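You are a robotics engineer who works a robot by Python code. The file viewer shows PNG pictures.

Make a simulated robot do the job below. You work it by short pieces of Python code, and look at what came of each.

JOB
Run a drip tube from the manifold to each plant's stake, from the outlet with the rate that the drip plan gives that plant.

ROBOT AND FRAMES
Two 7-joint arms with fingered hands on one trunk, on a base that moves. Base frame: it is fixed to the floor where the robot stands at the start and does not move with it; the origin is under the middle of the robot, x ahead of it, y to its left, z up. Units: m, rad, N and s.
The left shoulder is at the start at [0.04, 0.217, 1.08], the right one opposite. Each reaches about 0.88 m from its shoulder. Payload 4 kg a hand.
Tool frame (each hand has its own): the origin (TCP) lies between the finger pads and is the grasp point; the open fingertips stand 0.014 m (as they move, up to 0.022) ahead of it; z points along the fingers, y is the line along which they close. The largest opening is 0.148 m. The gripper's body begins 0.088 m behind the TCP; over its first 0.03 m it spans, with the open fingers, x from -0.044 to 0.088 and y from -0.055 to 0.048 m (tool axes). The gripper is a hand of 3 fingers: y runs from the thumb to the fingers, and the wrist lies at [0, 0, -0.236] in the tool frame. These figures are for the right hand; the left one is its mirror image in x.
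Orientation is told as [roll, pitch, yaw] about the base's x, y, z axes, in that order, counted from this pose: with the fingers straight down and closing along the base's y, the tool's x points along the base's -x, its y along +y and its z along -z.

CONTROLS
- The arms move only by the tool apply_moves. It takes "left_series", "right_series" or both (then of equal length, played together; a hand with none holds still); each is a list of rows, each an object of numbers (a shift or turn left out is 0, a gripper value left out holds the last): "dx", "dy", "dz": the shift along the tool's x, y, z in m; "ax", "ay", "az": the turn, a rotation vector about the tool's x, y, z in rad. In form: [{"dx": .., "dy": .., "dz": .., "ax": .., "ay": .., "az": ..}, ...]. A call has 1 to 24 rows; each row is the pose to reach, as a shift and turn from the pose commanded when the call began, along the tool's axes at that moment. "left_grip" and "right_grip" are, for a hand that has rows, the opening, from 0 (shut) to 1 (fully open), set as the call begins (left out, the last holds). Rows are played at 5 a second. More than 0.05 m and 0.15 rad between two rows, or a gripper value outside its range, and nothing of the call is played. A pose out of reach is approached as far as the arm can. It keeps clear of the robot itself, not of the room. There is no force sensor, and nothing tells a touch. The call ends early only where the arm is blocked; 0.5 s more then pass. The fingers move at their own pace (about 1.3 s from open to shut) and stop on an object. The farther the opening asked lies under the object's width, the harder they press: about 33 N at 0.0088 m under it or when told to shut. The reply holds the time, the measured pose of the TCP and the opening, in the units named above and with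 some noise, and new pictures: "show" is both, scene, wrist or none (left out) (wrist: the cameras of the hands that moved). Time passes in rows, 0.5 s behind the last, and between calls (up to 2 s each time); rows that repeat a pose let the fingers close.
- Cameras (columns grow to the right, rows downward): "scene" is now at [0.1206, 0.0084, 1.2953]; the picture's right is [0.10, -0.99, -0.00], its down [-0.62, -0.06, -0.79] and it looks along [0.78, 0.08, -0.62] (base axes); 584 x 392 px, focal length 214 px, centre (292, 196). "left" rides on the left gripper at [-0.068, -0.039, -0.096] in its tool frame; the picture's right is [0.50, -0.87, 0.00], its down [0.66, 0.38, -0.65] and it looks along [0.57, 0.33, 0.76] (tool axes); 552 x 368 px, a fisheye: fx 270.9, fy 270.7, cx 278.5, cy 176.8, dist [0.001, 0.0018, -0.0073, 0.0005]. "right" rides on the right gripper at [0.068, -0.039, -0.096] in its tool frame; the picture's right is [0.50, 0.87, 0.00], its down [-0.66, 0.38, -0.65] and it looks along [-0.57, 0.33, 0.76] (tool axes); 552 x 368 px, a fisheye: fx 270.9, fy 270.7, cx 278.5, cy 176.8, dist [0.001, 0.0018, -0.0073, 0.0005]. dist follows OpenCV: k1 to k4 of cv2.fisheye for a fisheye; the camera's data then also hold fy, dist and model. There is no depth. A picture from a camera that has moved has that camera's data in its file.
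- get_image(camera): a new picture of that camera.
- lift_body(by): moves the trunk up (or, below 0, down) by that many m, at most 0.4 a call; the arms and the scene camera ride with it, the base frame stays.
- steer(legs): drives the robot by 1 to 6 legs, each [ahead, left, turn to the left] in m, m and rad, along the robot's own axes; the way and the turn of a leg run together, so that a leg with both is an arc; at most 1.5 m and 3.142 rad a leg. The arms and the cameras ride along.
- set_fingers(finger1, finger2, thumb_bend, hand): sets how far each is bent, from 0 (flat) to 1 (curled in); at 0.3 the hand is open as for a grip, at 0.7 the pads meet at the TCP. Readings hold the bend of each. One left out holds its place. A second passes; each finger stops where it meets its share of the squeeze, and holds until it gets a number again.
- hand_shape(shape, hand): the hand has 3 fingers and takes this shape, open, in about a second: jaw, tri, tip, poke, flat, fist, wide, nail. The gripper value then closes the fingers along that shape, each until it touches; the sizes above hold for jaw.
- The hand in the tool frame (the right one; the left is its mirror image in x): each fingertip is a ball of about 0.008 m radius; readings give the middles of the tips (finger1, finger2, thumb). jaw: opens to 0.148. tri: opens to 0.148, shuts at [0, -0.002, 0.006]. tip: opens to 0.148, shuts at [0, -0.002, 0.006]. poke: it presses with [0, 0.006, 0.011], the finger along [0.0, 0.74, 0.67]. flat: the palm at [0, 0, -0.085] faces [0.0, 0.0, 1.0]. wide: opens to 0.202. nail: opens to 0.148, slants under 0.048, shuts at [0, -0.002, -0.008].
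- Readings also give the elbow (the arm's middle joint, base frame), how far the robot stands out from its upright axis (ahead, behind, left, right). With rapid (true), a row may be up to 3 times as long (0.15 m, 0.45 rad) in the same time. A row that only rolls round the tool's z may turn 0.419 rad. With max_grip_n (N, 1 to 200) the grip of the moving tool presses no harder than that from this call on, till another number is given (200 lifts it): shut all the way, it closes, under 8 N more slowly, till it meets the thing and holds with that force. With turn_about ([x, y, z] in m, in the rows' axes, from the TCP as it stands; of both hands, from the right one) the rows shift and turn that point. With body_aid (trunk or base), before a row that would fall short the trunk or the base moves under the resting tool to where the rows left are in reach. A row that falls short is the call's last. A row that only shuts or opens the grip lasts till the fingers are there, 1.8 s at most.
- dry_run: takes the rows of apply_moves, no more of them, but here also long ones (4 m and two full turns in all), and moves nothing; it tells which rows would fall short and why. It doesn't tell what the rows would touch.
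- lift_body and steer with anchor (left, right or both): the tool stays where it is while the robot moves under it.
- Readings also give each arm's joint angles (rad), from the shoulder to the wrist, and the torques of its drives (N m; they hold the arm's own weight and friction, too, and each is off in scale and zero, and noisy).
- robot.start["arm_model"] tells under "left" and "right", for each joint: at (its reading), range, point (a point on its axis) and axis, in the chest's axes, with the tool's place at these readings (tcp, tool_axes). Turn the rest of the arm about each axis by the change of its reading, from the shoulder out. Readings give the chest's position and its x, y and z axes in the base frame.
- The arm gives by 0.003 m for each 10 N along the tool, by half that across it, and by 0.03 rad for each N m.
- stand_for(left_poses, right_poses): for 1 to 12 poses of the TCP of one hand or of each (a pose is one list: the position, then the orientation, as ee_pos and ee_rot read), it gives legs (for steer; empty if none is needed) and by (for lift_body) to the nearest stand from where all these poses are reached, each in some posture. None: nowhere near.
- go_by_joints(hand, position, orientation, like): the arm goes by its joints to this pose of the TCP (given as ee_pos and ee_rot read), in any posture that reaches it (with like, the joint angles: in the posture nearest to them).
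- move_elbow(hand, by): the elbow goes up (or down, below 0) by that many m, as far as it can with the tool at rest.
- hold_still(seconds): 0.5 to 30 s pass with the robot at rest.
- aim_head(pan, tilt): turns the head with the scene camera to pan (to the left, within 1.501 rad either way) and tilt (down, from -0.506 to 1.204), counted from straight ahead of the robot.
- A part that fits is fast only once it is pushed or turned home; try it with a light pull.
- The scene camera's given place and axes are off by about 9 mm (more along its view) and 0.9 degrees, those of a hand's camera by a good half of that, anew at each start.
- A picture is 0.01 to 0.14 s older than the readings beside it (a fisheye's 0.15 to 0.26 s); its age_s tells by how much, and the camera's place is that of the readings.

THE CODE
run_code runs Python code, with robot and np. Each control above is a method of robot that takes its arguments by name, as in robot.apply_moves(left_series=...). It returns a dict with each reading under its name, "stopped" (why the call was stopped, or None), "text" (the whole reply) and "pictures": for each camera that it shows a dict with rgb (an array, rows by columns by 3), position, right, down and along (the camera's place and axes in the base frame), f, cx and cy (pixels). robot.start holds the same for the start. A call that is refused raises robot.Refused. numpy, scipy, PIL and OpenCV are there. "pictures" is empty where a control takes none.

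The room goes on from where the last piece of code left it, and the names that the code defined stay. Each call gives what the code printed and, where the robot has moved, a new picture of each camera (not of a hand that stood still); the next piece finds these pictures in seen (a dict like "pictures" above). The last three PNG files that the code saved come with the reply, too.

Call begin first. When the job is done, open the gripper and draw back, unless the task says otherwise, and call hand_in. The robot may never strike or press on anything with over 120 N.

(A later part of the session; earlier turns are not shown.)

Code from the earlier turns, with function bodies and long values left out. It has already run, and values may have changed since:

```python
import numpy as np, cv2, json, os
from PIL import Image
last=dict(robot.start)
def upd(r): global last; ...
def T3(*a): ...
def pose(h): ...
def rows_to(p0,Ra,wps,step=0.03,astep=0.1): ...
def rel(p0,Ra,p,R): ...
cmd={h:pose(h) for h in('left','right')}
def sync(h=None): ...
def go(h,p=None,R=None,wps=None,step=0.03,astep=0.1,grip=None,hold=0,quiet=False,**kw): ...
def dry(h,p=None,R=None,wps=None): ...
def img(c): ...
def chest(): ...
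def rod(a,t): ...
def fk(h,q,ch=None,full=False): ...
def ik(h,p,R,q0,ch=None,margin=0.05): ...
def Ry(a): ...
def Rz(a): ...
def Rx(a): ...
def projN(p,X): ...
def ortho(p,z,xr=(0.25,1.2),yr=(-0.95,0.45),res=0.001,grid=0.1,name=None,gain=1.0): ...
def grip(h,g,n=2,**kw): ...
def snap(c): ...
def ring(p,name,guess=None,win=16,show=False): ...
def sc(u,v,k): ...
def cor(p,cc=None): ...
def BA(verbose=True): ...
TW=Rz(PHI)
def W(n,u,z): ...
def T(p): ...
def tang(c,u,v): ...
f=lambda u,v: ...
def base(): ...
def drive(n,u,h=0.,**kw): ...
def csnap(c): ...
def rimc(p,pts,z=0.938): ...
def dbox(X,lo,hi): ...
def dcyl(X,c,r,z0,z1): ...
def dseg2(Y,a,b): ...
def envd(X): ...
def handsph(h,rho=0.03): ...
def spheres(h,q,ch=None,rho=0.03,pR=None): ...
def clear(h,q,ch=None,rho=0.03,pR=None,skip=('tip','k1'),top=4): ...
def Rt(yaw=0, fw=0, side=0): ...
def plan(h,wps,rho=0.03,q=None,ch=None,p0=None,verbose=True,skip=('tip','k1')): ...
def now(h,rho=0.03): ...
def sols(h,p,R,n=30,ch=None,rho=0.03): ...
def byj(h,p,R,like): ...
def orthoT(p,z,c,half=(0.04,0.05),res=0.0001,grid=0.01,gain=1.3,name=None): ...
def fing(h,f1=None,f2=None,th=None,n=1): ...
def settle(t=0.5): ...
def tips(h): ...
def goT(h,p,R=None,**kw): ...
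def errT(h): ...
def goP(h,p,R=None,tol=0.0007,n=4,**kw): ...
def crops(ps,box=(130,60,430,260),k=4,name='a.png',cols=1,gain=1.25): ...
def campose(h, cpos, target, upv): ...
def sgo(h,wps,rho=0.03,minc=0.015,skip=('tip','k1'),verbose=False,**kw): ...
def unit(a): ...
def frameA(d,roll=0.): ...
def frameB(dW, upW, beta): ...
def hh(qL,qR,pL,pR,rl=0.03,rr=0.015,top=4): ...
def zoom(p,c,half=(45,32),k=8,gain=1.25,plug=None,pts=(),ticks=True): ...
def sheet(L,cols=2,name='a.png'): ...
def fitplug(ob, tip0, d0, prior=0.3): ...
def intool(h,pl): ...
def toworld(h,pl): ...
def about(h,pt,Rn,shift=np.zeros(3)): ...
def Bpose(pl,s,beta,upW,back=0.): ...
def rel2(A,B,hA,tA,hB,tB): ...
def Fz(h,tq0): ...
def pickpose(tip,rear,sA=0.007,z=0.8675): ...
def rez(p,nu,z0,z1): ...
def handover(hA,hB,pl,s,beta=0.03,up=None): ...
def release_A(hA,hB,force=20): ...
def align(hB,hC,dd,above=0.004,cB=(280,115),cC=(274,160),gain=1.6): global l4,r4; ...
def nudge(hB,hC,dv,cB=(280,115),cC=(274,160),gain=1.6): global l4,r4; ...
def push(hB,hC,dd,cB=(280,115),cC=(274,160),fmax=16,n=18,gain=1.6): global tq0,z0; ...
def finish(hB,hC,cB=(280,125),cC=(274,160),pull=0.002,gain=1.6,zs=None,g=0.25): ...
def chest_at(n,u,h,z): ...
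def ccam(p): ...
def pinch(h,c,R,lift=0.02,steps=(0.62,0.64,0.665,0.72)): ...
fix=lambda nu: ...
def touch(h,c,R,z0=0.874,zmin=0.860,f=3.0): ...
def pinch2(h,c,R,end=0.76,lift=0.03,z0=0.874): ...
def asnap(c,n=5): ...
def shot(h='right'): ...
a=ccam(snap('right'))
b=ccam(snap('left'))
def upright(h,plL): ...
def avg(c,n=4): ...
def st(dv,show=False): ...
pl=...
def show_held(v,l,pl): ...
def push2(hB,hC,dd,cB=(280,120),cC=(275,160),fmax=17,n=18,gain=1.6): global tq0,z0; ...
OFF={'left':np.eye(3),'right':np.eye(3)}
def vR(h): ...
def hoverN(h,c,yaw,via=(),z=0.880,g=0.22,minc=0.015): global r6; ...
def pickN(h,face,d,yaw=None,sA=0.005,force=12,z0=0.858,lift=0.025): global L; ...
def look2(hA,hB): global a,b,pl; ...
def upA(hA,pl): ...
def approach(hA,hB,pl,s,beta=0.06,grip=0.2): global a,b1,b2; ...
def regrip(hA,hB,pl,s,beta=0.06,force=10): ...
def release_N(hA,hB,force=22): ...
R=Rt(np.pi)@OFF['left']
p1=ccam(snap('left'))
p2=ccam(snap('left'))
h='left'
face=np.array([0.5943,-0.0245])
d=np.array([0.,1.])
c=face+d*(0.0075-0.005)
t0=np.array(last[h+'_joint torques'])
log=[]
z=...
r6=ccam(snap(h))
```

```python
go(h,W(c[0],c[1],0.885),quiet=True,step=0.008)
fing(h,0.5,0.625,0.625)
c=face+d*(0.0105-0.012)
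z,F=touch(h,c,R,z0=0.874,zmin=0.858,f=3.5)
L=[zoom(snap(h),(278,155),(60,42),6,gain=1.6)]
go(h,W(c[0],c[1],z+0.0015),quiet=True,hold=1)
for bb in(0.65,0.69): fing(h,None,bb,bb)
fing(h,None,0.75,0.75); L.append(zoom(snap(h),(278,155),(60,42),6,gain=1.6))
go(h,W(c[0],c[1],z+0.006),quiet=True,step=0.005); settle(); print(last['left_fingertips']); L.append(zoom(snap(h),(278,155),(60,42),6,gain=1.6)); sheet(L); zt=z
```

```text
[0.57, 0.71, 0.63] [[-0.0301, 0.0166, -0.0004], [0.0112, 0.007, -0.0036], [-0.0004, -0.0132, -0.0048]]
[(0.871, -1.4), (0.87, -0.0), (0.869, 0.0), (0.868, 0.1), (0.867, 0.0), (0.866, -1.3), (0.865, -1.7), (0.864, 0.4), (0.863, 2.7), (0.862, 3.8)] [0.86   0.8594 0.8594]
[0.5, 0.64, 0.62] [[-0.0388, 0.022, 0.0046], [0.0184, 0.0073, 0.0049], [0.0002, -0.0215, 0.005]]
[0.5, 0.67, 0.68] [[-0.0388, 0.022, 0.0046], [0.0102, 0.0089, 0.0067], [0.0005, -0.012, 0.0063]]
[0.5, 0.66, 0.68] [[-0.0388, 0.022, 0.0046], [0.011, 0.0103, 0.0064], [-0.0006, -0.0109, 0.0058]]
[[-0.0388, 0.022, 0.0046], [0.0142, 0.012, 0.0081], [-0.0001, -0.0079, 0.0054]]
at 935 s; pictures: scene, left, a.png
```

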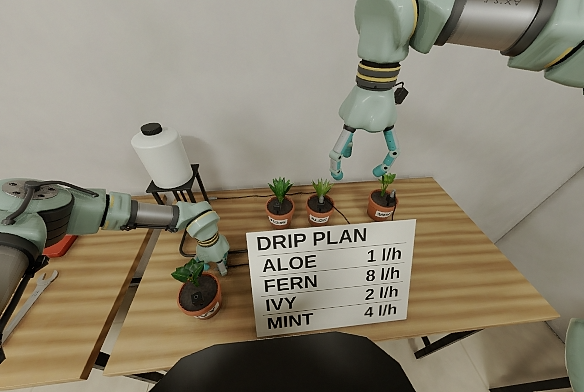

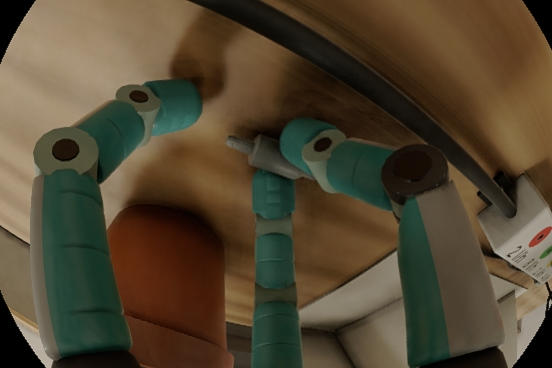

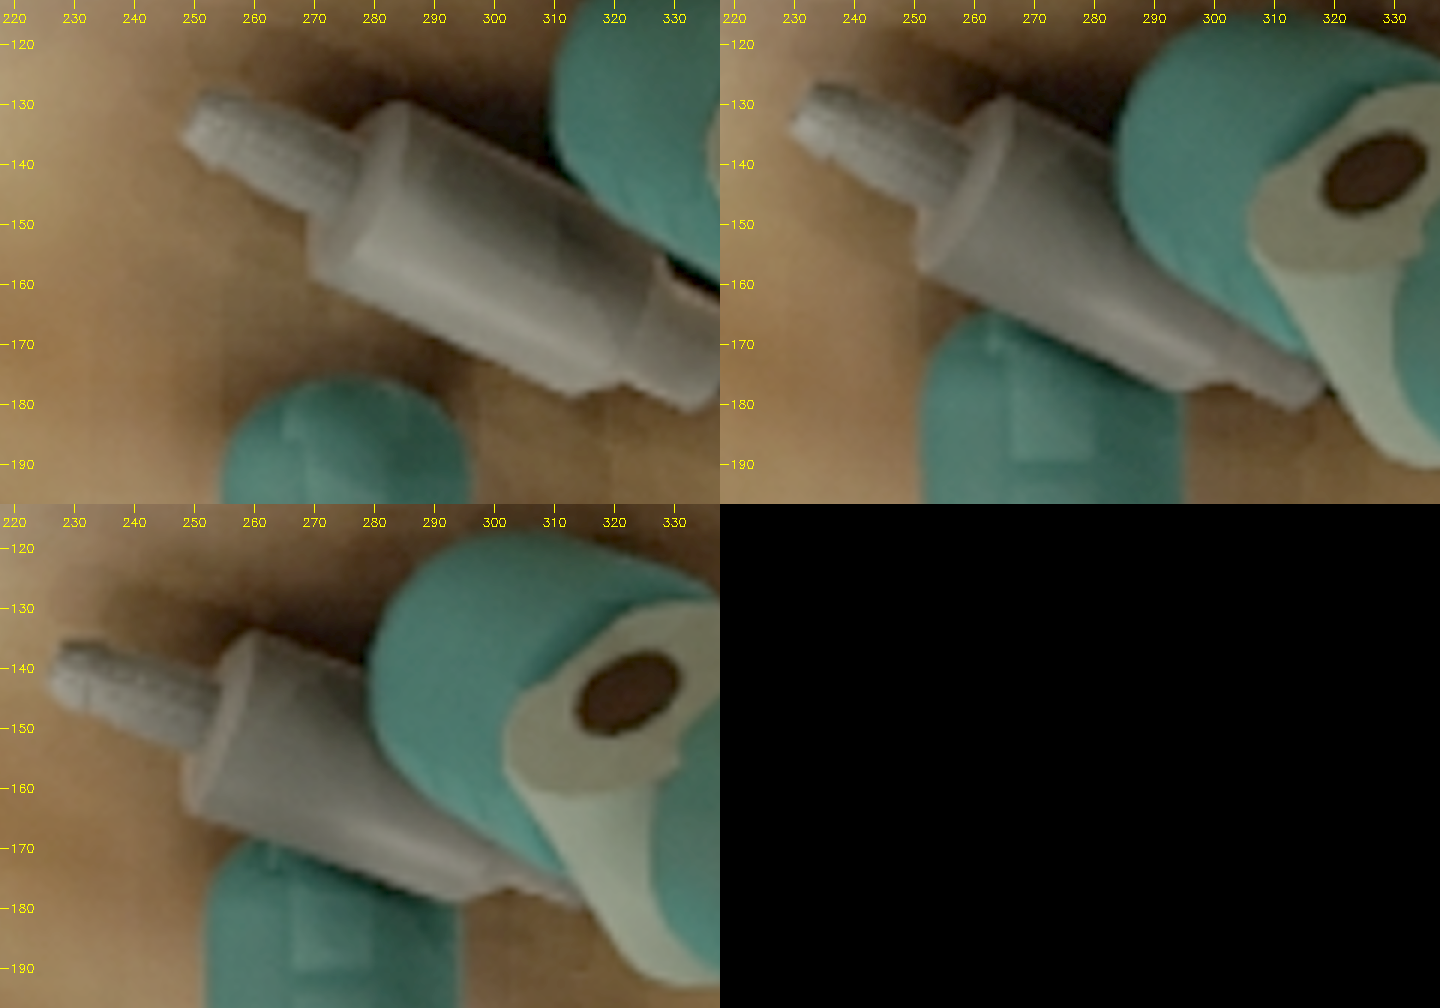

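```python
sgo(h,[(W(c[0]+0.005,c[1],0.893),R),(W(0.708,-0.035,0.893),R),(W(0.708,-0.035,zt+0.003),R)],step=0.014,minc=-0.005); settle()
print(last['left_fingertips']); p1=snap(h)
fing(h,None,0.62,0.62)
go(h,W(0.708,-0.035,0.90),quiet=True,step=0.01)
hoverN('left',(0.706,-0.03),np.pi,g=0.2,z=0.88)
Image.fromarray(p1['rgb']).save('b.png')
```

```text
left [ 0.7084 -0.033   0.8666] err [0.0004 0.002  0.0016] q [1.398, 0.278, -2.091, 0.902, -1.667, 1.201, -0.237] way (0.002, 'ivy_plant', 'palm') now (0.024, 'tank', 'cam')
[[-0.0388, 0.022, 0.0046], [0.014, 0.0128, 0.0083], [-0.0006, -0.0059, 0.0048]]
[0.5, 0.63, 0.62] [[-0.0388, 0.022, 0.0046], [0.014, 0.0128, 0.0083], [-0.0002, -0.0216, 0.0052]]
left [ 0.7055 -0.0295  0.88  ] err [-0.0005  0.0005  0.    ] q [1.435, 0.309, -2.094, 0.976, -1.682, 1.21, -0.202] way (0.021, 'tank', 'cam') now (0.02, 'tank', 'cam')
at 948 s; pictures: scene, left, a.png, b.png
```

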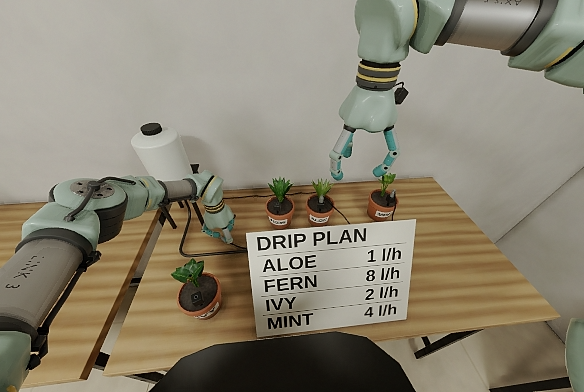

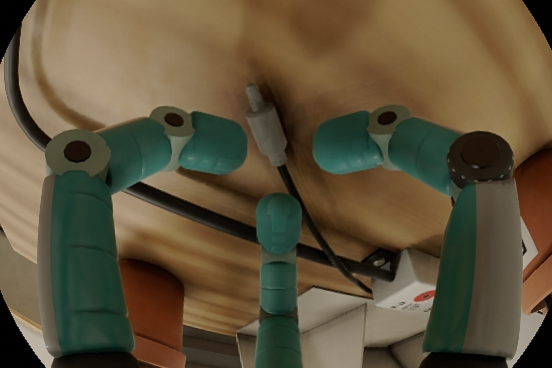

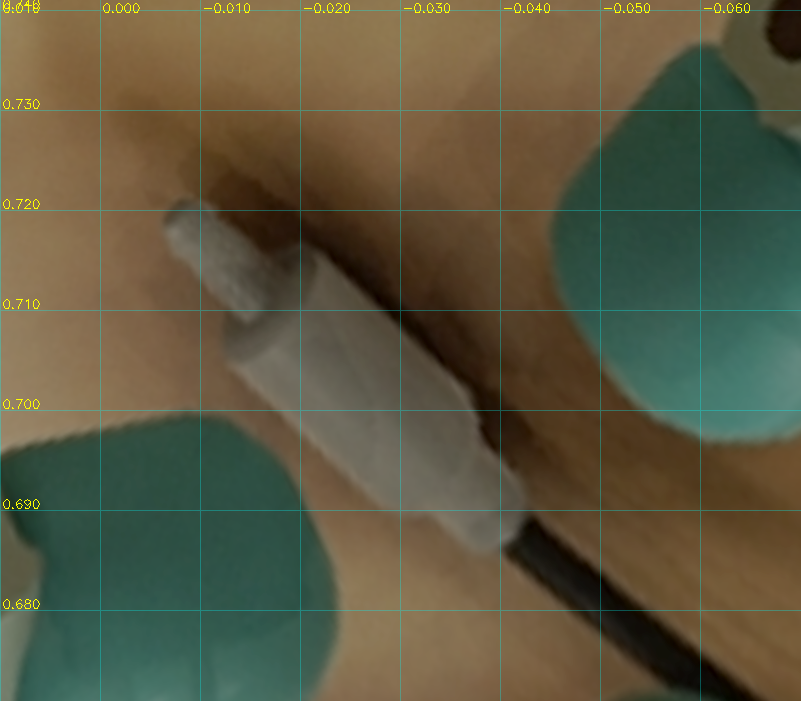

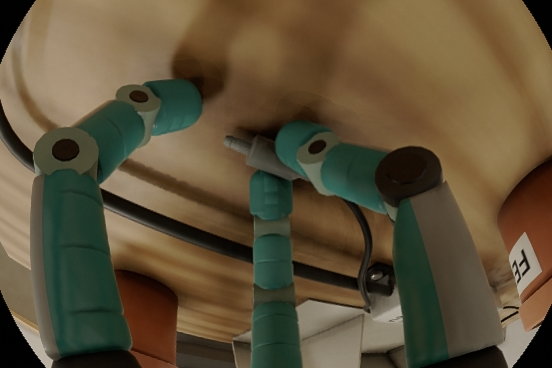

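```python
Rn=Rt(2.363)@OFF['left']
sgo('left',[(W(0.712,-0.0155,0.88),Rn)],step=0.01); settle()
r6=ccam(snap('left')); orthoT(r6,0.858,(0.71,-0.017),(0.03,0.035),name='b.png')
print(clear('left',last['left_joint angles'],None,0.03,(W(0.712,-0.0155,0.85),Rn)))
```

```text
left [ 0.713  -0.0135  0.8783] err [ 0.001   0.002  -0.0017] q [1.426, 0.311, -2.1, 0.922, -1.655, 1.211, -1.04] way (0.026, 'tank', 'wrist') now (0.024, 'tank', 'wrist')
[(0.025, 'table', 'k2'), (0.026, 'tank', 'wrist'), (0.086, 'ivy_plant', 'wrist2'), (0.112, 'fern', 'k2')]
at 950 s; pictures: scene, left, b.png
```

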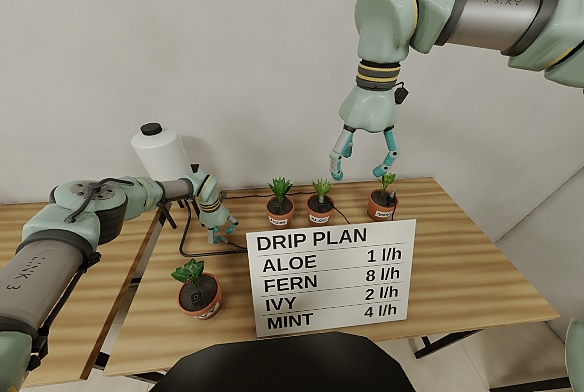

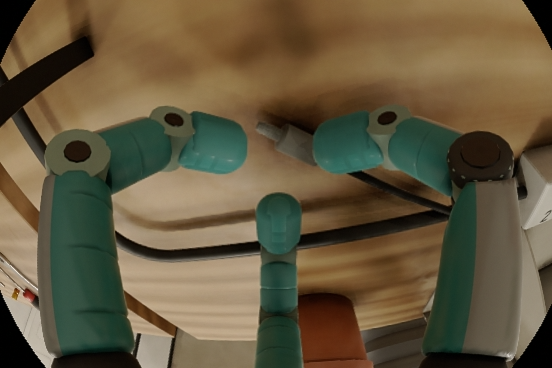

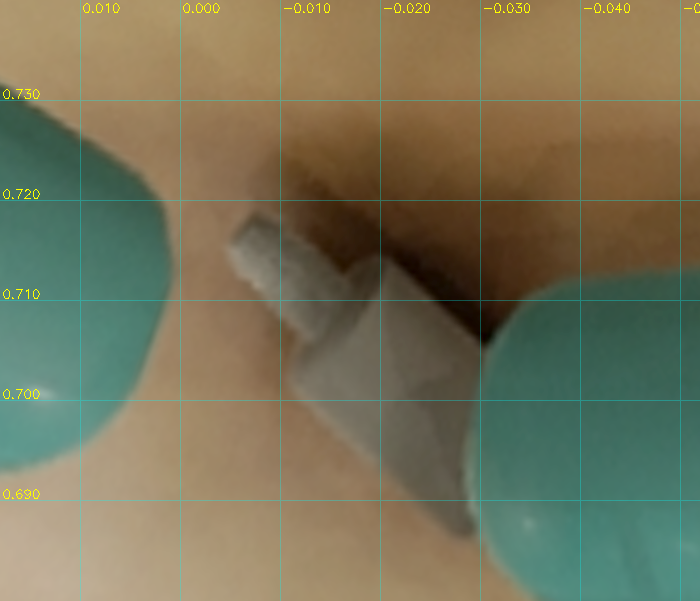

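```python
pickN('left',(0.7082,-0.0152),(0.69,0.72),yaw=2.363)
```

```text
[(0.854, -1.6), (0.853, 0.2), (0.852, -0.0), (0.851, -0.1), (0.85, 0.1), (0.849, 0.9), (0.848, 1.5), (0.847, 3.1), (0.846, 2.6), (0.845, 8.5)] [0.8585 0.8589 0.8588]
0.0299 [[-0.0188, 0.0115, -0.008], [0.0198, 0.0102, -0.0084], [-0.0004, -0.0233, -0.0083]]
0.0071 [[-0.0058, 0.0025, -0.0108], [0.0073, 0.005, -0.0096], [0.0, -0.0111, -0.0107]]
0.0068 [[-0.0058, 0.0025, -0.0108], [0.0073, 0.005, -0.0096], [-0.0002, -0.0111, -0.0091]]
at 964 s; pictures: scene, left, a.png
```

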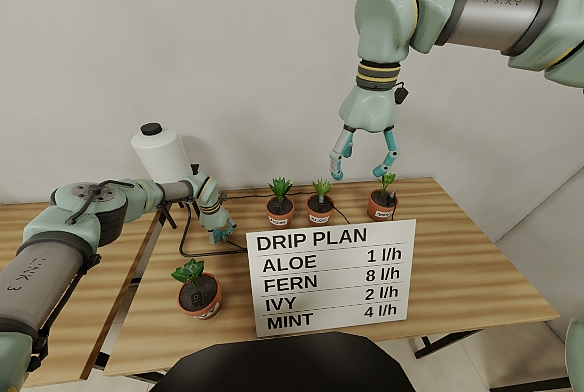

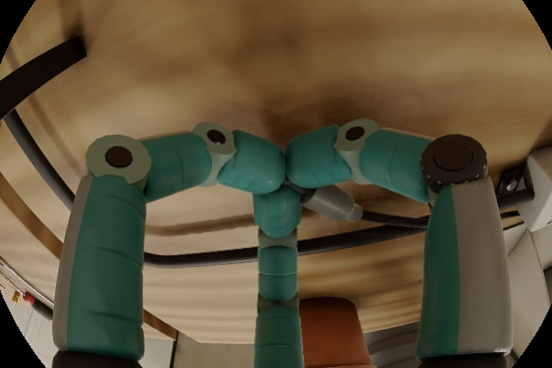

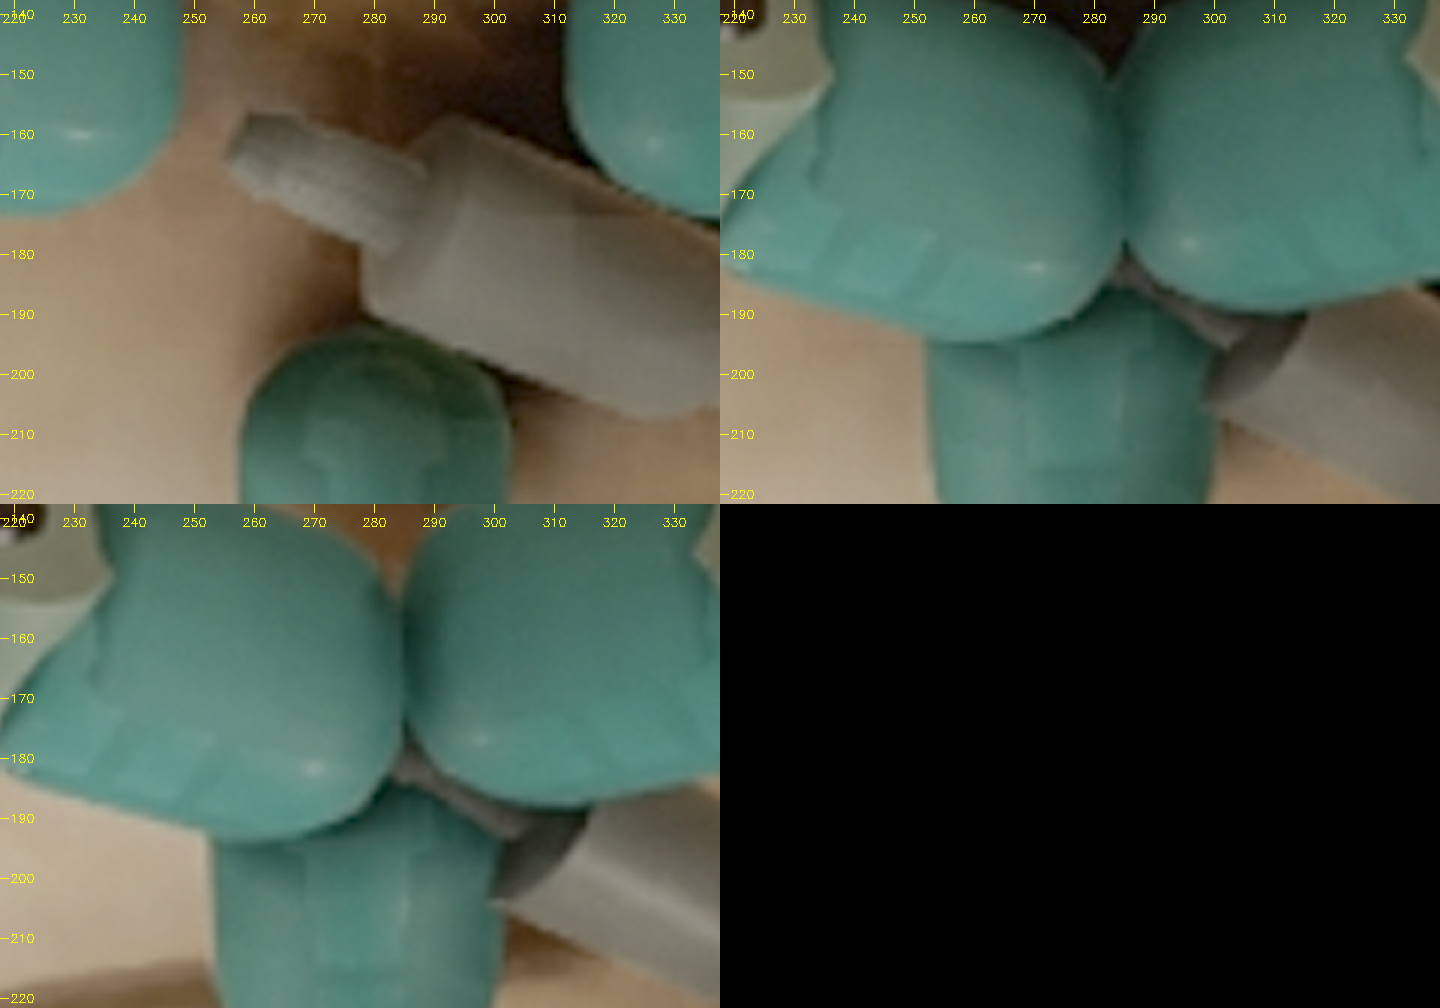

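```python
p,R=cmd['left']; c=T(p)[:2]
go('left',W(c[0]+0.005,c[1]+0.003,0.8505),quiet=True,step=0.006); settle()
go('left',quiet=True,grip=0.2,hold=4); settle()
go('left',W(c[0]+0.005,c[1]+0.003,0.90),quiet=True,step=0.01)
OFF['left']=np.eye(3)
wps=[(W(0.69,-0.05,0.95),Rt(0.27)),(W(0.67,-0.06,0.95),Rt(1.3)),(W(0.69,-0.04,0.95),Rt(2.36)),(W(0.708,-0.02,0.88),Rt(2.36)),(W(0.708,-0.02,0.85),Rt(2.36))]
plan('left',wps)
sgo('left',wps[:4],astep=0.12); settle()
r6=ccam(snap('left')); orthoT(r6,0.858,(0.708,-0.02),(0.035,0.04),name='a.png');
```

```text
[ 0.69 -0.05  0.95] ik 0.000 q [ 1.58  0.34 -2.11  1.19 -1.7   1.28 -0.86] elb [0.5  0.11 1.31] 
   way [(0.043, 'tank', 'wrist'), (0.093, 'ivy_plant', 'k2'), (0.1, 'table', 'k2')] end [(0.066, 'tank', 'wrist'), (0.086, 'ivy_plant', 'k2')]
[ 0.67 -0.06  0.95] ik 0.000 q [ 1.58  0.37 -2.06  1.3  -1.79  1.3   0.27] elb [0.49 0.12 1.31] 
   way [(0.047, 'tank', 'cam'), (0.083, 'ivy_plant', 'palm'), (0.109, 'sign', 'wrist')] end [(0.047, 'tank', 'cam'), (0.083, 'ivy_plant', 'palm')]
[ 0.69 -0.04  0.95] ik 0.000 q [ 1.54  0.39 -2.    1.2  -1.82  1.36  1.21] elb [0.49 0.12 1.3 ] 
   way [(0.043, 'tank', 'cam'), (0.085, 'ivy_plant', 'palm'), (0.113, 'sign', 'wrist')] end [(0.058, 'tank', 'wrist'), (0.083, 'ivy_plant', 'k2')]
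[ 0.708 -0.02   0.88 ] ik 0.000 q [ 1.38  0.32 -1.99  0.93 -1.78  1.28  1.05] elb [0.49 0.1  1.24] 
   way [(0.032, 'tank', 'wrist'), (0.055, 'table', 'k2'), (0.094, 'ivy_plant', 'wrist2')] end [(0.032, 'tank', 'wrist'), (0.055, 'table', 'k2')]
[ 0.708 -0.02   0.85 ] ik 0.000 q [ 1.32  0.29 -1.98  0.83 -1.77  1.24  1.01] elb [0.49 0.09 1.22] 
   way [(0.025, 'table', 'k2'), (0.032, 'tank', 'wrist'), (0.076, 'ivy_plant', 'fore')] end [(0.025, 'table', 'k2'), (0.032, 'tank', 'wrist')]
left [ 0.709  -0.0191  0.8789] err [ 0.001   0.0009 -0.0011] q [1.384, 0.316, -2.019, 0.916, -1.744, 1.246, 1.054] way (0.032, 'tank', 'wrist') now (0.03, 'tank', 'wrist')
at 977 s; pictures: scene, left, a.png
```

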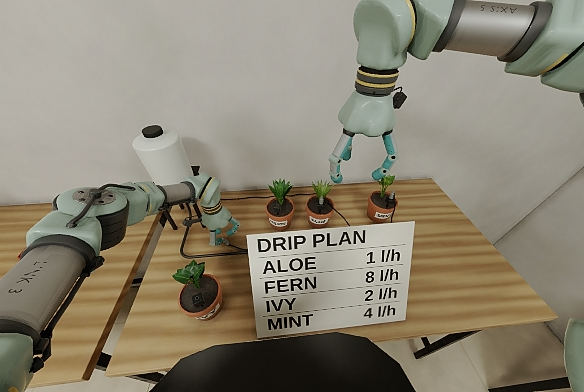

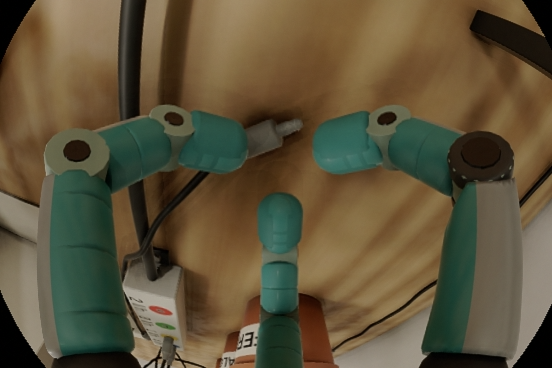

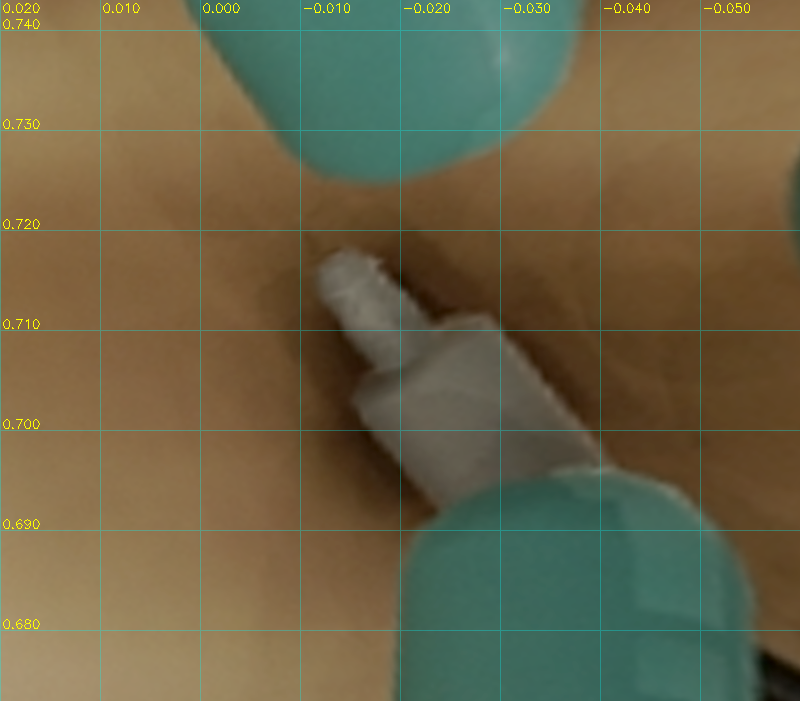

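```python
pickN('left',(0.707,-0.0215),(0.77,0.64),sA=0.007)
```

```text
[(0.854, 0.0), (0.853, -1.4), (0.852, -3.3), (0.851, -0.0), (0.85, -0.0), (0.849, 0.6), (0.848, 2.7), (0.847, 3.5), (0.846, 5.1)] [0.8577 0.8573 0.8572]
0.0293 [[-0.0203, 0.0102, -0.0081], [0.0193, 0.0106, -0.0077], [-0.0001, -0.0216, -0.0079]]
0.0155 [[-0.0138, 0.0079, -0.0095], [0.0126, 0.0059, -0.0102], [0.0004, -0.0137, -0.0098]]
0.0153 [[-0.0128, 0.0079, -0.0086], [0.0119, 0.0064, -0.0093], [0.0004, -0.0137, -0.0098]]
at 990 s; pictures: scene, left, a.png
```

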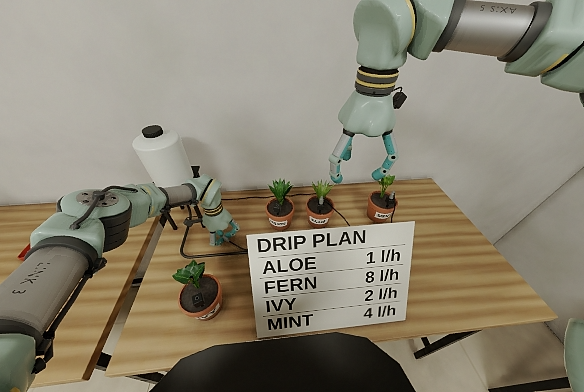

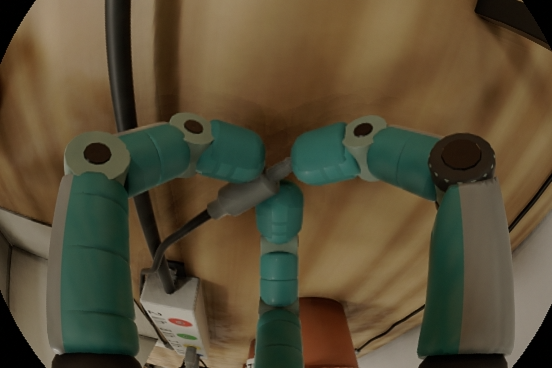

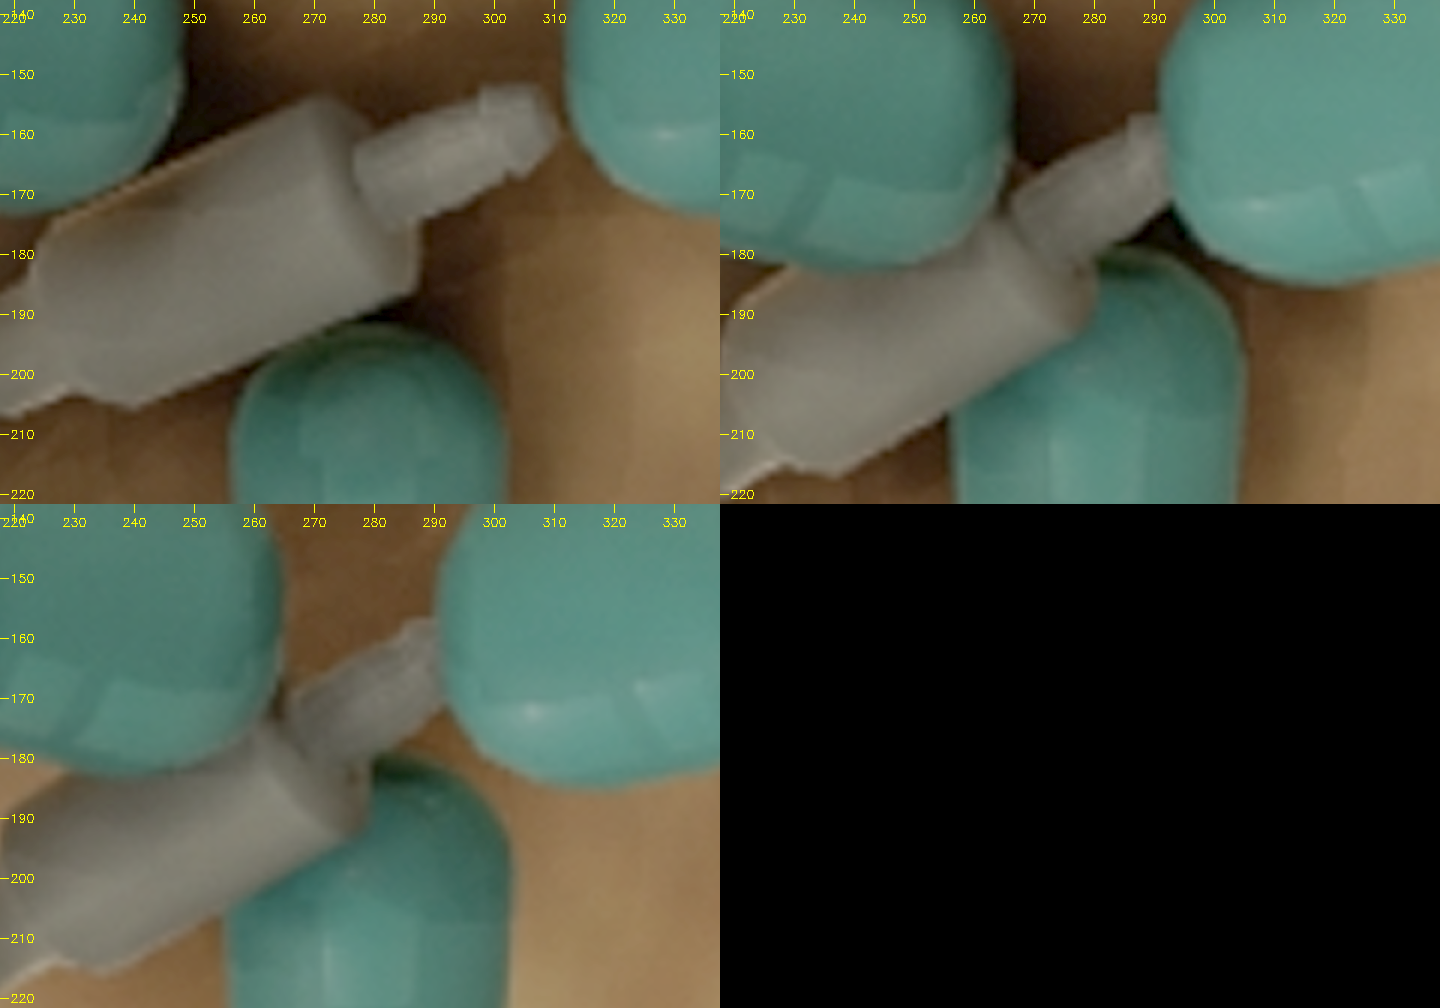

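```python
RA=frameA([0.12,0.98,-0.12]); H=np.array([0.63,0.04,1.20])
dW=-RA[:,1]; RB=frameB(dW,-RA[:,2],0.06)
pw=W(*H)+RA[:,2]*(-0.01)+RA[:,1]*0.11+[0,0,0.01]; print(T(pw))
wr=[(W(0.60,-0.28,1.26),Rt(2.99)),(W(0.61,-0.16,1.24),TW@Rx(0.7)@TW.T@Rt(2.99)),(pw,RB)]
print(T(wr[1][1][:,2]))
plan('right',wr+[(pw-RA[:,1]*0.085-[0,0,0.01],RB)])
wl=[(W(0.675,-0.02,0.93),Rt(2.6)),(W(0.645,0.0,1.05),Rt(2.9)),(W(*H),RA)]
plan('left',wl)
```

```text
[ 0.6169 -0.0672  1.2332]
[-0.      0.6442 -0.7648]
[ 0.6  -0.28  1.26] ik 0.000 q [ 2.06  0.34 -1.79  1.51 -1.72  1.89 -0.92] elb [ 0.45 -0.52  1.49] 
   way [(0.17, 'sign', 'k2'), (0.252, 'strut', 'k2'), (0.286, 'aloe_plant', 'k2')] end [(0.17, 'sign', 'k2'), (0.25, 'strut', 'k2')]
[ 0.61 -0.16  1.24] ik 0.000 q [ 1.65  0.43 -1.39  1.6  -1.59  1.34 -0.66] elb [ 0.48 -0.55  1.36] 
   way [(0.132, 'sign', 'k2'), (0.201, 'strut', 'k2'), (0.229, 'fern_plant', 'k2')] end [(0.132, 'sign', 'k2'), (0.201, 'strut', 'k2')]
[ 0.6169 -0.0672  1.2332] ik 0.000 q [ 1.15  0.37 -1.11  1.71 -1.6   0.67 -0.66] elb [ 0.46 -0.53  1.2 ] 
   way [(0.025, 'sign', 'elbow'), (0.073, 'strut', 'elbow'), (0.183, 'ivy_plant', 'k2')] end [(0.025, 'sign', 'elbow'), (0.073, 'strut', 'elbow')]
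[0.6271 0.0166 1.2129] ik 0.000 q [ 1.16  0.16 -1.17  1.52 -1.66  0.61 -0.66] elb [ 0.47 -0.46  1.19] 
   way [(0.012, 'sign', 'elbow'), (0.066, 'strut', 'elbow'), (0.124, 'tank', 'k2')] end [(0.012, 'sign', 'elbow'), (0.066, 'strut', 'elbow')]
[ 0.675 -0.02   0.93 ] ik 0.000 q [ 1.51  0.44 -2.03  1.25 -1.83  1.29  1.48] elb [0.48 0.14 1.29] 
   way [(0.043, 'tank', 'wrist'), (0.076, 'table', 'k2'), (0.085, 'ivy_plant', 'k2')] end [(0.055, 'tank', 'wrist'), (0.065, 'ivy_plant', 'cam')]
[ 0.645 -0.     1.05 ] ik 0.000 q [ 1.75  0.59 -2.01  1.55 -1.83  1.47  1.81] elb [0.46 0.19 1.37] 
   way [(0.045, 'ivy_plant', 'k2'), (0.066, 'tank', 'wrist'), (0.126, 'ivy', 'k2')] end [(0.055, 'ivy_plant', 'k2'), (0.077, 'tank', 'wrist')]
[0.63 0.04 1.2 ] ik 0.000 q [ 2.02  0.74 -1.96  1.54 -1.67  1.73  1.65] elb [0.41 0.23 1.44] 
   way [(0.083, 'ivy_plant', 'k2'), (0.084, 'tank', 'palm'), (0.139, 'sign', 'k2')] end [(0.097, 'tank', 'k2'), (0.19, 'ivy_plant', 'k2')]
at 990 s; pictures: none, as the robot has not moved
```

```python
H=np.array([0.63,0.03,1.22]); pw=W(*H)+RA[:,2]*(-0.01)+RA[:,1]*0.11+[0,0,0.01]
upd(robot.hand_shape(shape='jaw',hand='right'))
sgo('right',wr[:2],astep=0.13,grip=0.25)
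upd(robot.move_elbow(hand='right',by=0.08)); settle(); print(errT('right'),T(last['right_elbow']),last['right_joint angles'])
plan('right',[(pw,RB),(pw-RA[:,1]*0.085-[0,0,0.01],RB)])
sgo('right',[(pw,RB)],minc=0.03)
```

```text
right [ 0.6084 -0.1623  1.2428] err [-0.0016 -0.0023  0.0028] q [1.663, 0.443, -1.389, 1.634, -1.595, 1.333, -0.623] way (0.132, 'sign', 'k2') now (0.134, 'sign', 'k2')
[-0.0021 -0.0006  0.0031] [ 0.4547 -0.5481  1.4481] [1.955, 0.431, -1.84, 1.632, -1.117, 0.976, -0.714]
[ 0.6169 -0.0772  1.2532] ik 0.000 q [ 1.45  0.47 -1.49  1.74 -1.05  0.35 -0.82] elb [ 0.47 -0.56  1.29] 
   way [(0.1, 'sign', 'elbow'), (0.164, 'strut', 'elbow'), (0.202, 'tank', 'k2')] end [(0.1, 'sign', 'elbow'), (0.164, 'strut', 'elbow')]
[0.6271 0.0066 1.2329] ik 0.000 q [ 1.44  0.25 -1.54  1.56 -1.07  0.27 -0.78] elb [ 0.5  -0.48  1.28] 
   way [(0.088, 'sign', 'elbow'), (0.13, 'tank', 'k2'), (0.148, 'strut', 'elbow')] end [(0.088, 'sign', 'elbow'), (0.13, 'tank', 'k2')]
right [ 0.6192 -0.0769  1.2518] err [ 0.0024  0.0003 -0.0014] q [1.449, 0.466, -1.487, 1.738, -1.056, 0.346, -0.812] way (0.1, 'sign', 'elbow') now (0.101, 'sign', 'elbow')
at 999 s; pictures: scene, right
```

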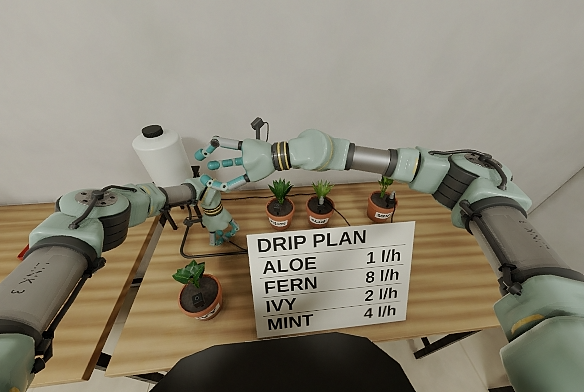

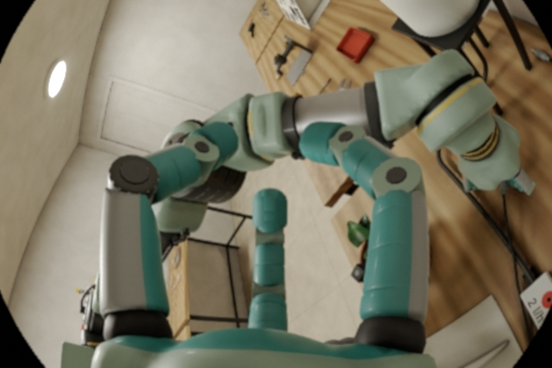

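```python
sgo('right',[(pw-RB[:,2]*0.06,RB)],minc=0.03)
L=[]
def shotA(h):
    settle(); p=snap(h); print(last[h+'_fingertips']); L.append(cv2.resize(p['rgb'],(720,480)))
sgo('left',[(W(0.675,-0.005,0.93),Rt(2.6)),(W(0.645,0.03,1.0),Rt(2.8))],step=0.012); shotA('left')
sgo('left',[(W(0.64,0.04,1.1),Rt(2.95))],step=0.012); shotA('left'); L.append(cv2.resize(snap('right')['rgb'],(720,480)))
sheet(L)
```

```text
right [ 0.6099 -0.1388  1.2639] err [ 0.0002 -0.003  -0.0001] q [1.419, 0.621, -1.412, 1.833, -1.033, 0.445, -0.881] way (0.103, 'sign', 'elbow') now (0.114, 'sign', 'elbow')
left [0.644  0.0319 0.9996] err [-0.001   0.0019 -0.0004] q [1.672, 0.644, -2.037, 1.536, -1.864, 1.382, 1.702] way (0.033, 'ivy_plant', 'k2') now (0.032, 'ivy_plant', 'k2')
[[-0.0128, 0.0079, -0.0086], [0.0122, 0.0067, -0.0091], [0.0002, -0.0141, -0.0088]]
left [0.639  0.0413 1.1003] err [-0.001   0.0013  0.0003] q [1.866, 0.691, -2.026, 1.597, -1.803, 1.555, 1.759] way (0.037, 'ivy_plant', 'k2') now (0.08, 'tank', 'palm')
[[-0.0128, 0.0079, -0.0086], [0.0122, 0.0067, -0.0091], [0.0002, -0.0141, -0.0088]]
at 1007 s; pictures: scene, right, left, a.png
```

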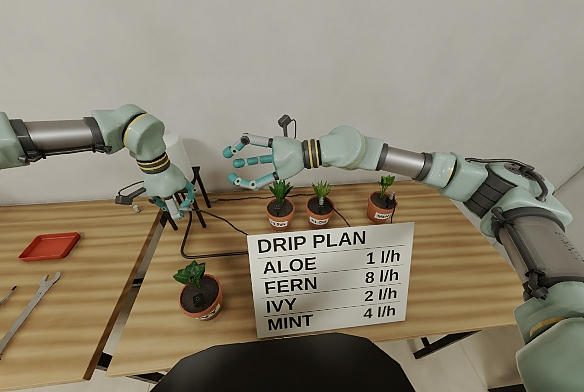

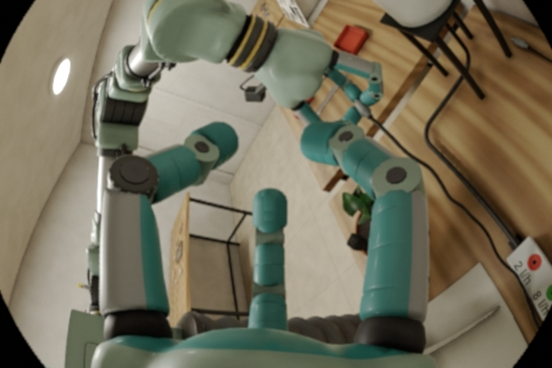

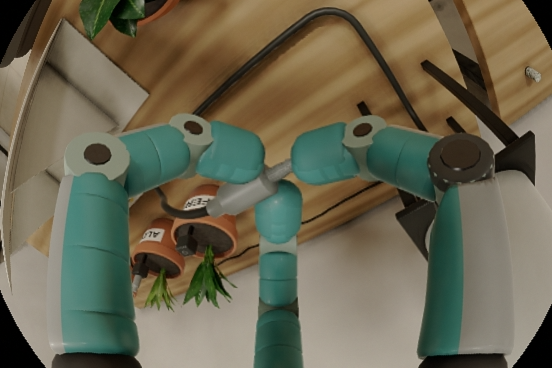

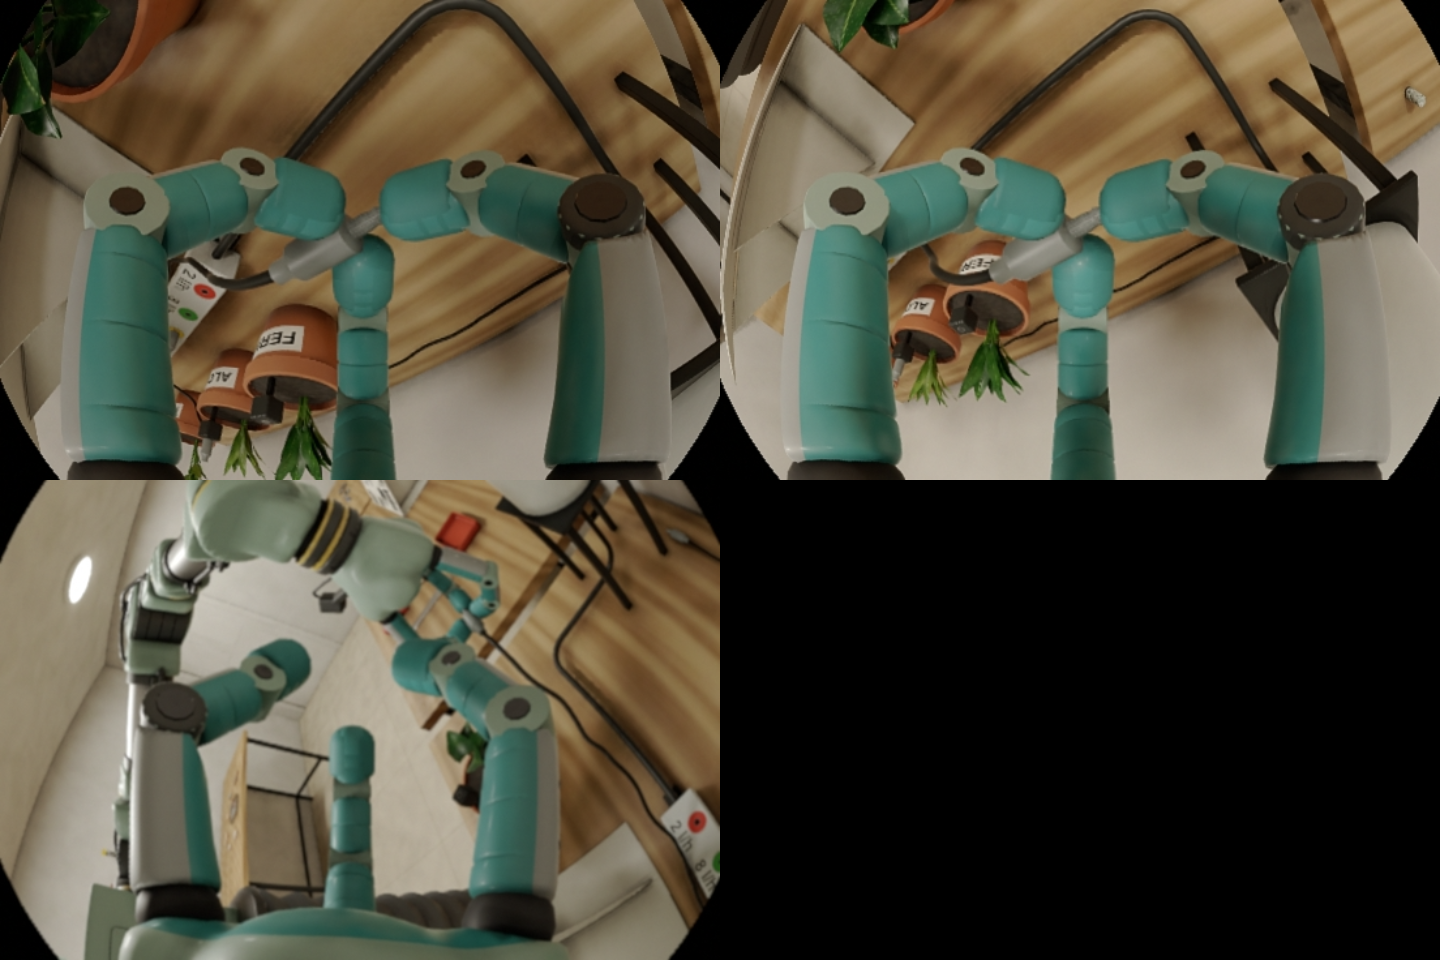

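```python
sgo('left',[(W(*H),RA)],step=0.012)
sgo('right',[(pw+[0,0,-0.005],RB)],minc=0.03)
look2('left','right')
```

```text
left [0.6297 0.0318 1.2206] err [-0.0003  0.0018  0.0006] q [2.051, 0.723, -1.946, 1.546, -1.667, 1.759, 1.66] way (0.081, 'tank', 'palm') now (0.102, 'tank', 'k2')
right [ 0.618  -0.0778  1.2484] err [ 0.0011 -0.0006  0.0002] q [1.428, 0.471, -1.48, 1.742, -1.075, 0.344, -0.81] way (0.095, 'sign', 'elbow') now (0.099, 'sign', 'elbow')
[[-0.0128, 0.0079, -0.0086], [0.0113, 0.0082, -0.0092], [0.0002, -0.0129, -0.0102]]
at 1014 s; pictures: scene, right, left, a.png
```

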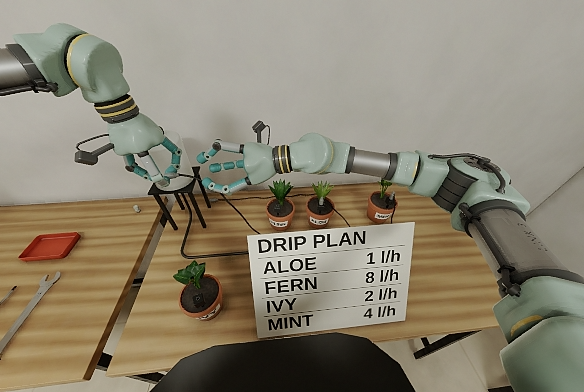

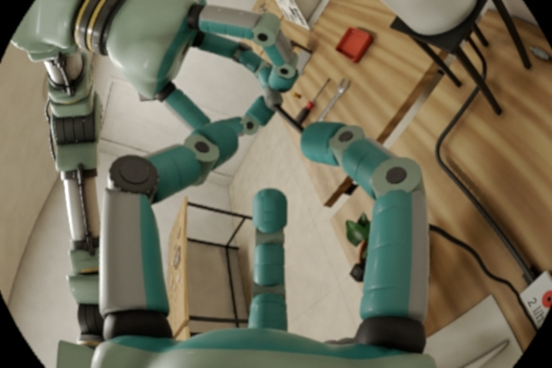

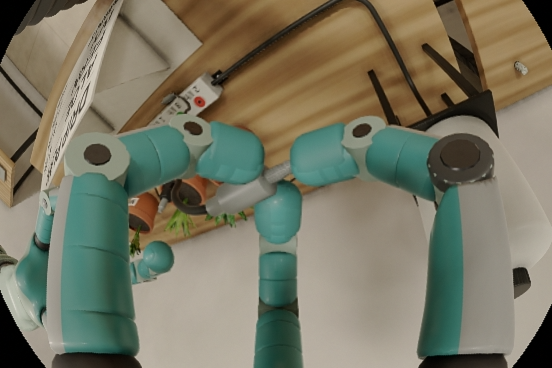

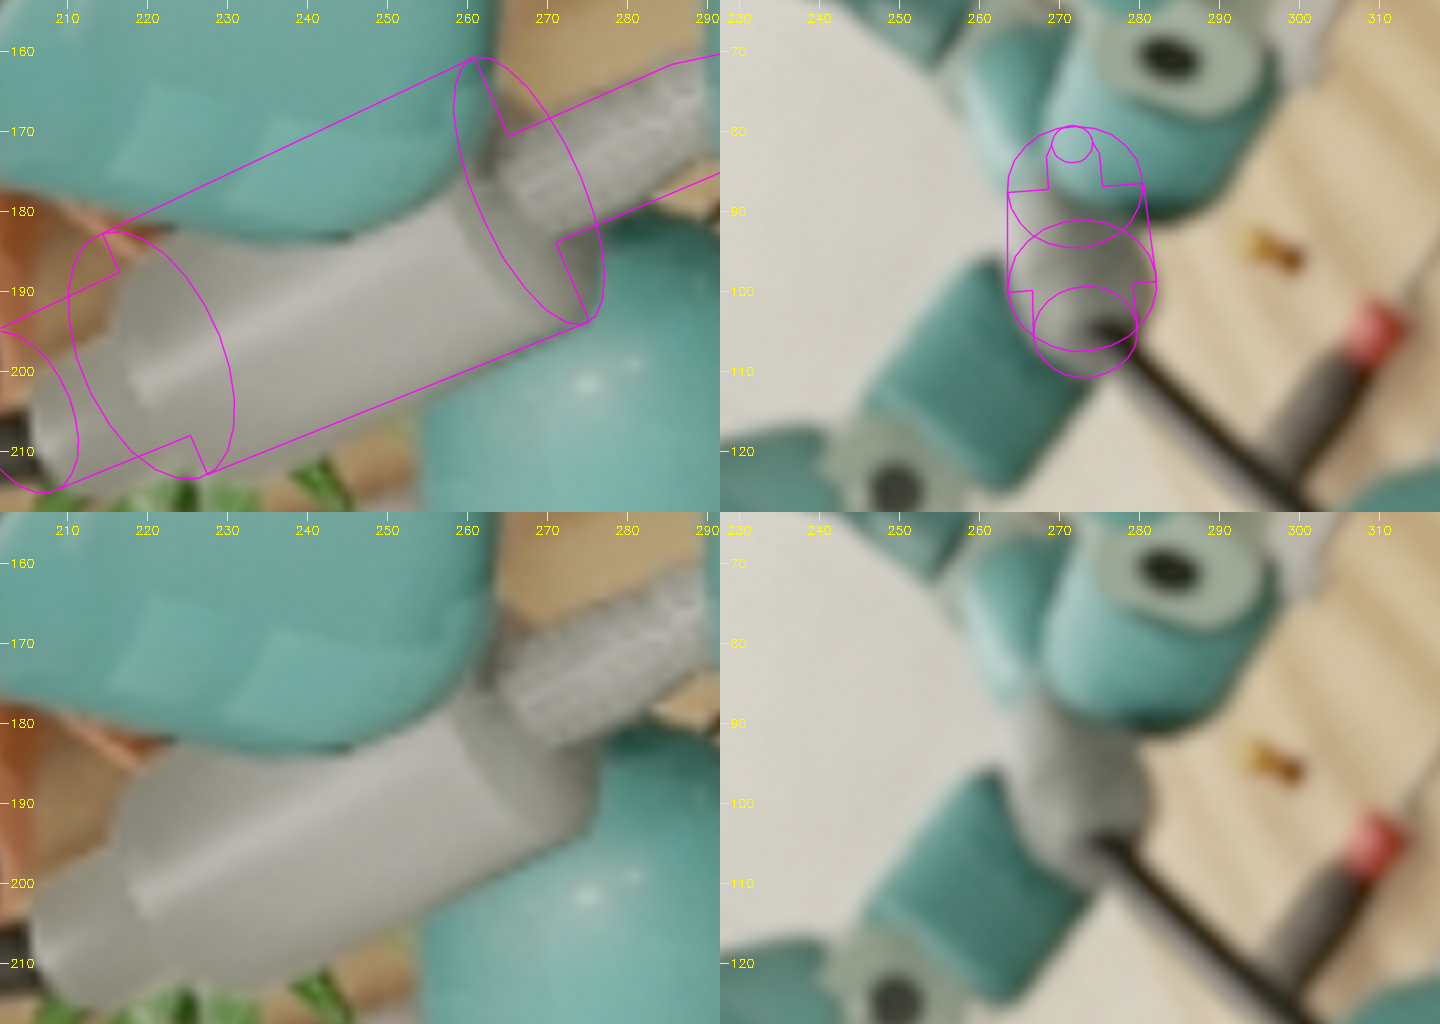

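```python
pl=fitplug([(a,0,295,166),(a,0.012,267.5,178),(a,0.043,211,206),(b,0.045,274,105),(b,0.0355,273,99.5)],*pl)
pA,RA=cmd['left']; print(RA.T@(pl[0]-pA),RA.T@pl[1])
approach('left','right',pl,0.028)
```

```text
res [-0.3 -0.2  0.3  0.2 -1.3 -0.9  0.3 -1.4  0.2 -1.3]
[-0.0008 -0.0076 -0.0112] [-0.0472 -0.9985 -0.0292]
right [ 0.6247 -0.034   1.2383] err [-0.0001  0.0004 -0.0007] q [1.344, 0.342, -1.398, 1.602, -1.059, 0.433, -0.951] way (0.065, 'sign', 'elbow') now (0.068, 'sign', 'elbow')
right [ 0.6274 -0.0047  1.234 ] err [ 0.0003  0.0001 -0.0005] q [1.346, 0.265, -1.412, 1.538, -1.07, 0.412, -0.942] way (0.062, 'sign', 'elbow') now (0.065, 'sign', 'elbow')
rear px [269.8199 170.0763] [271.2909 137.5715] [[-0.0128, 0.0079, -0.0086], [0.0118, 0.0073, -0.0099], [0.0002, -0.0129, -0.0102]]
at 1020 s; pictures: scene, right, a.png
```

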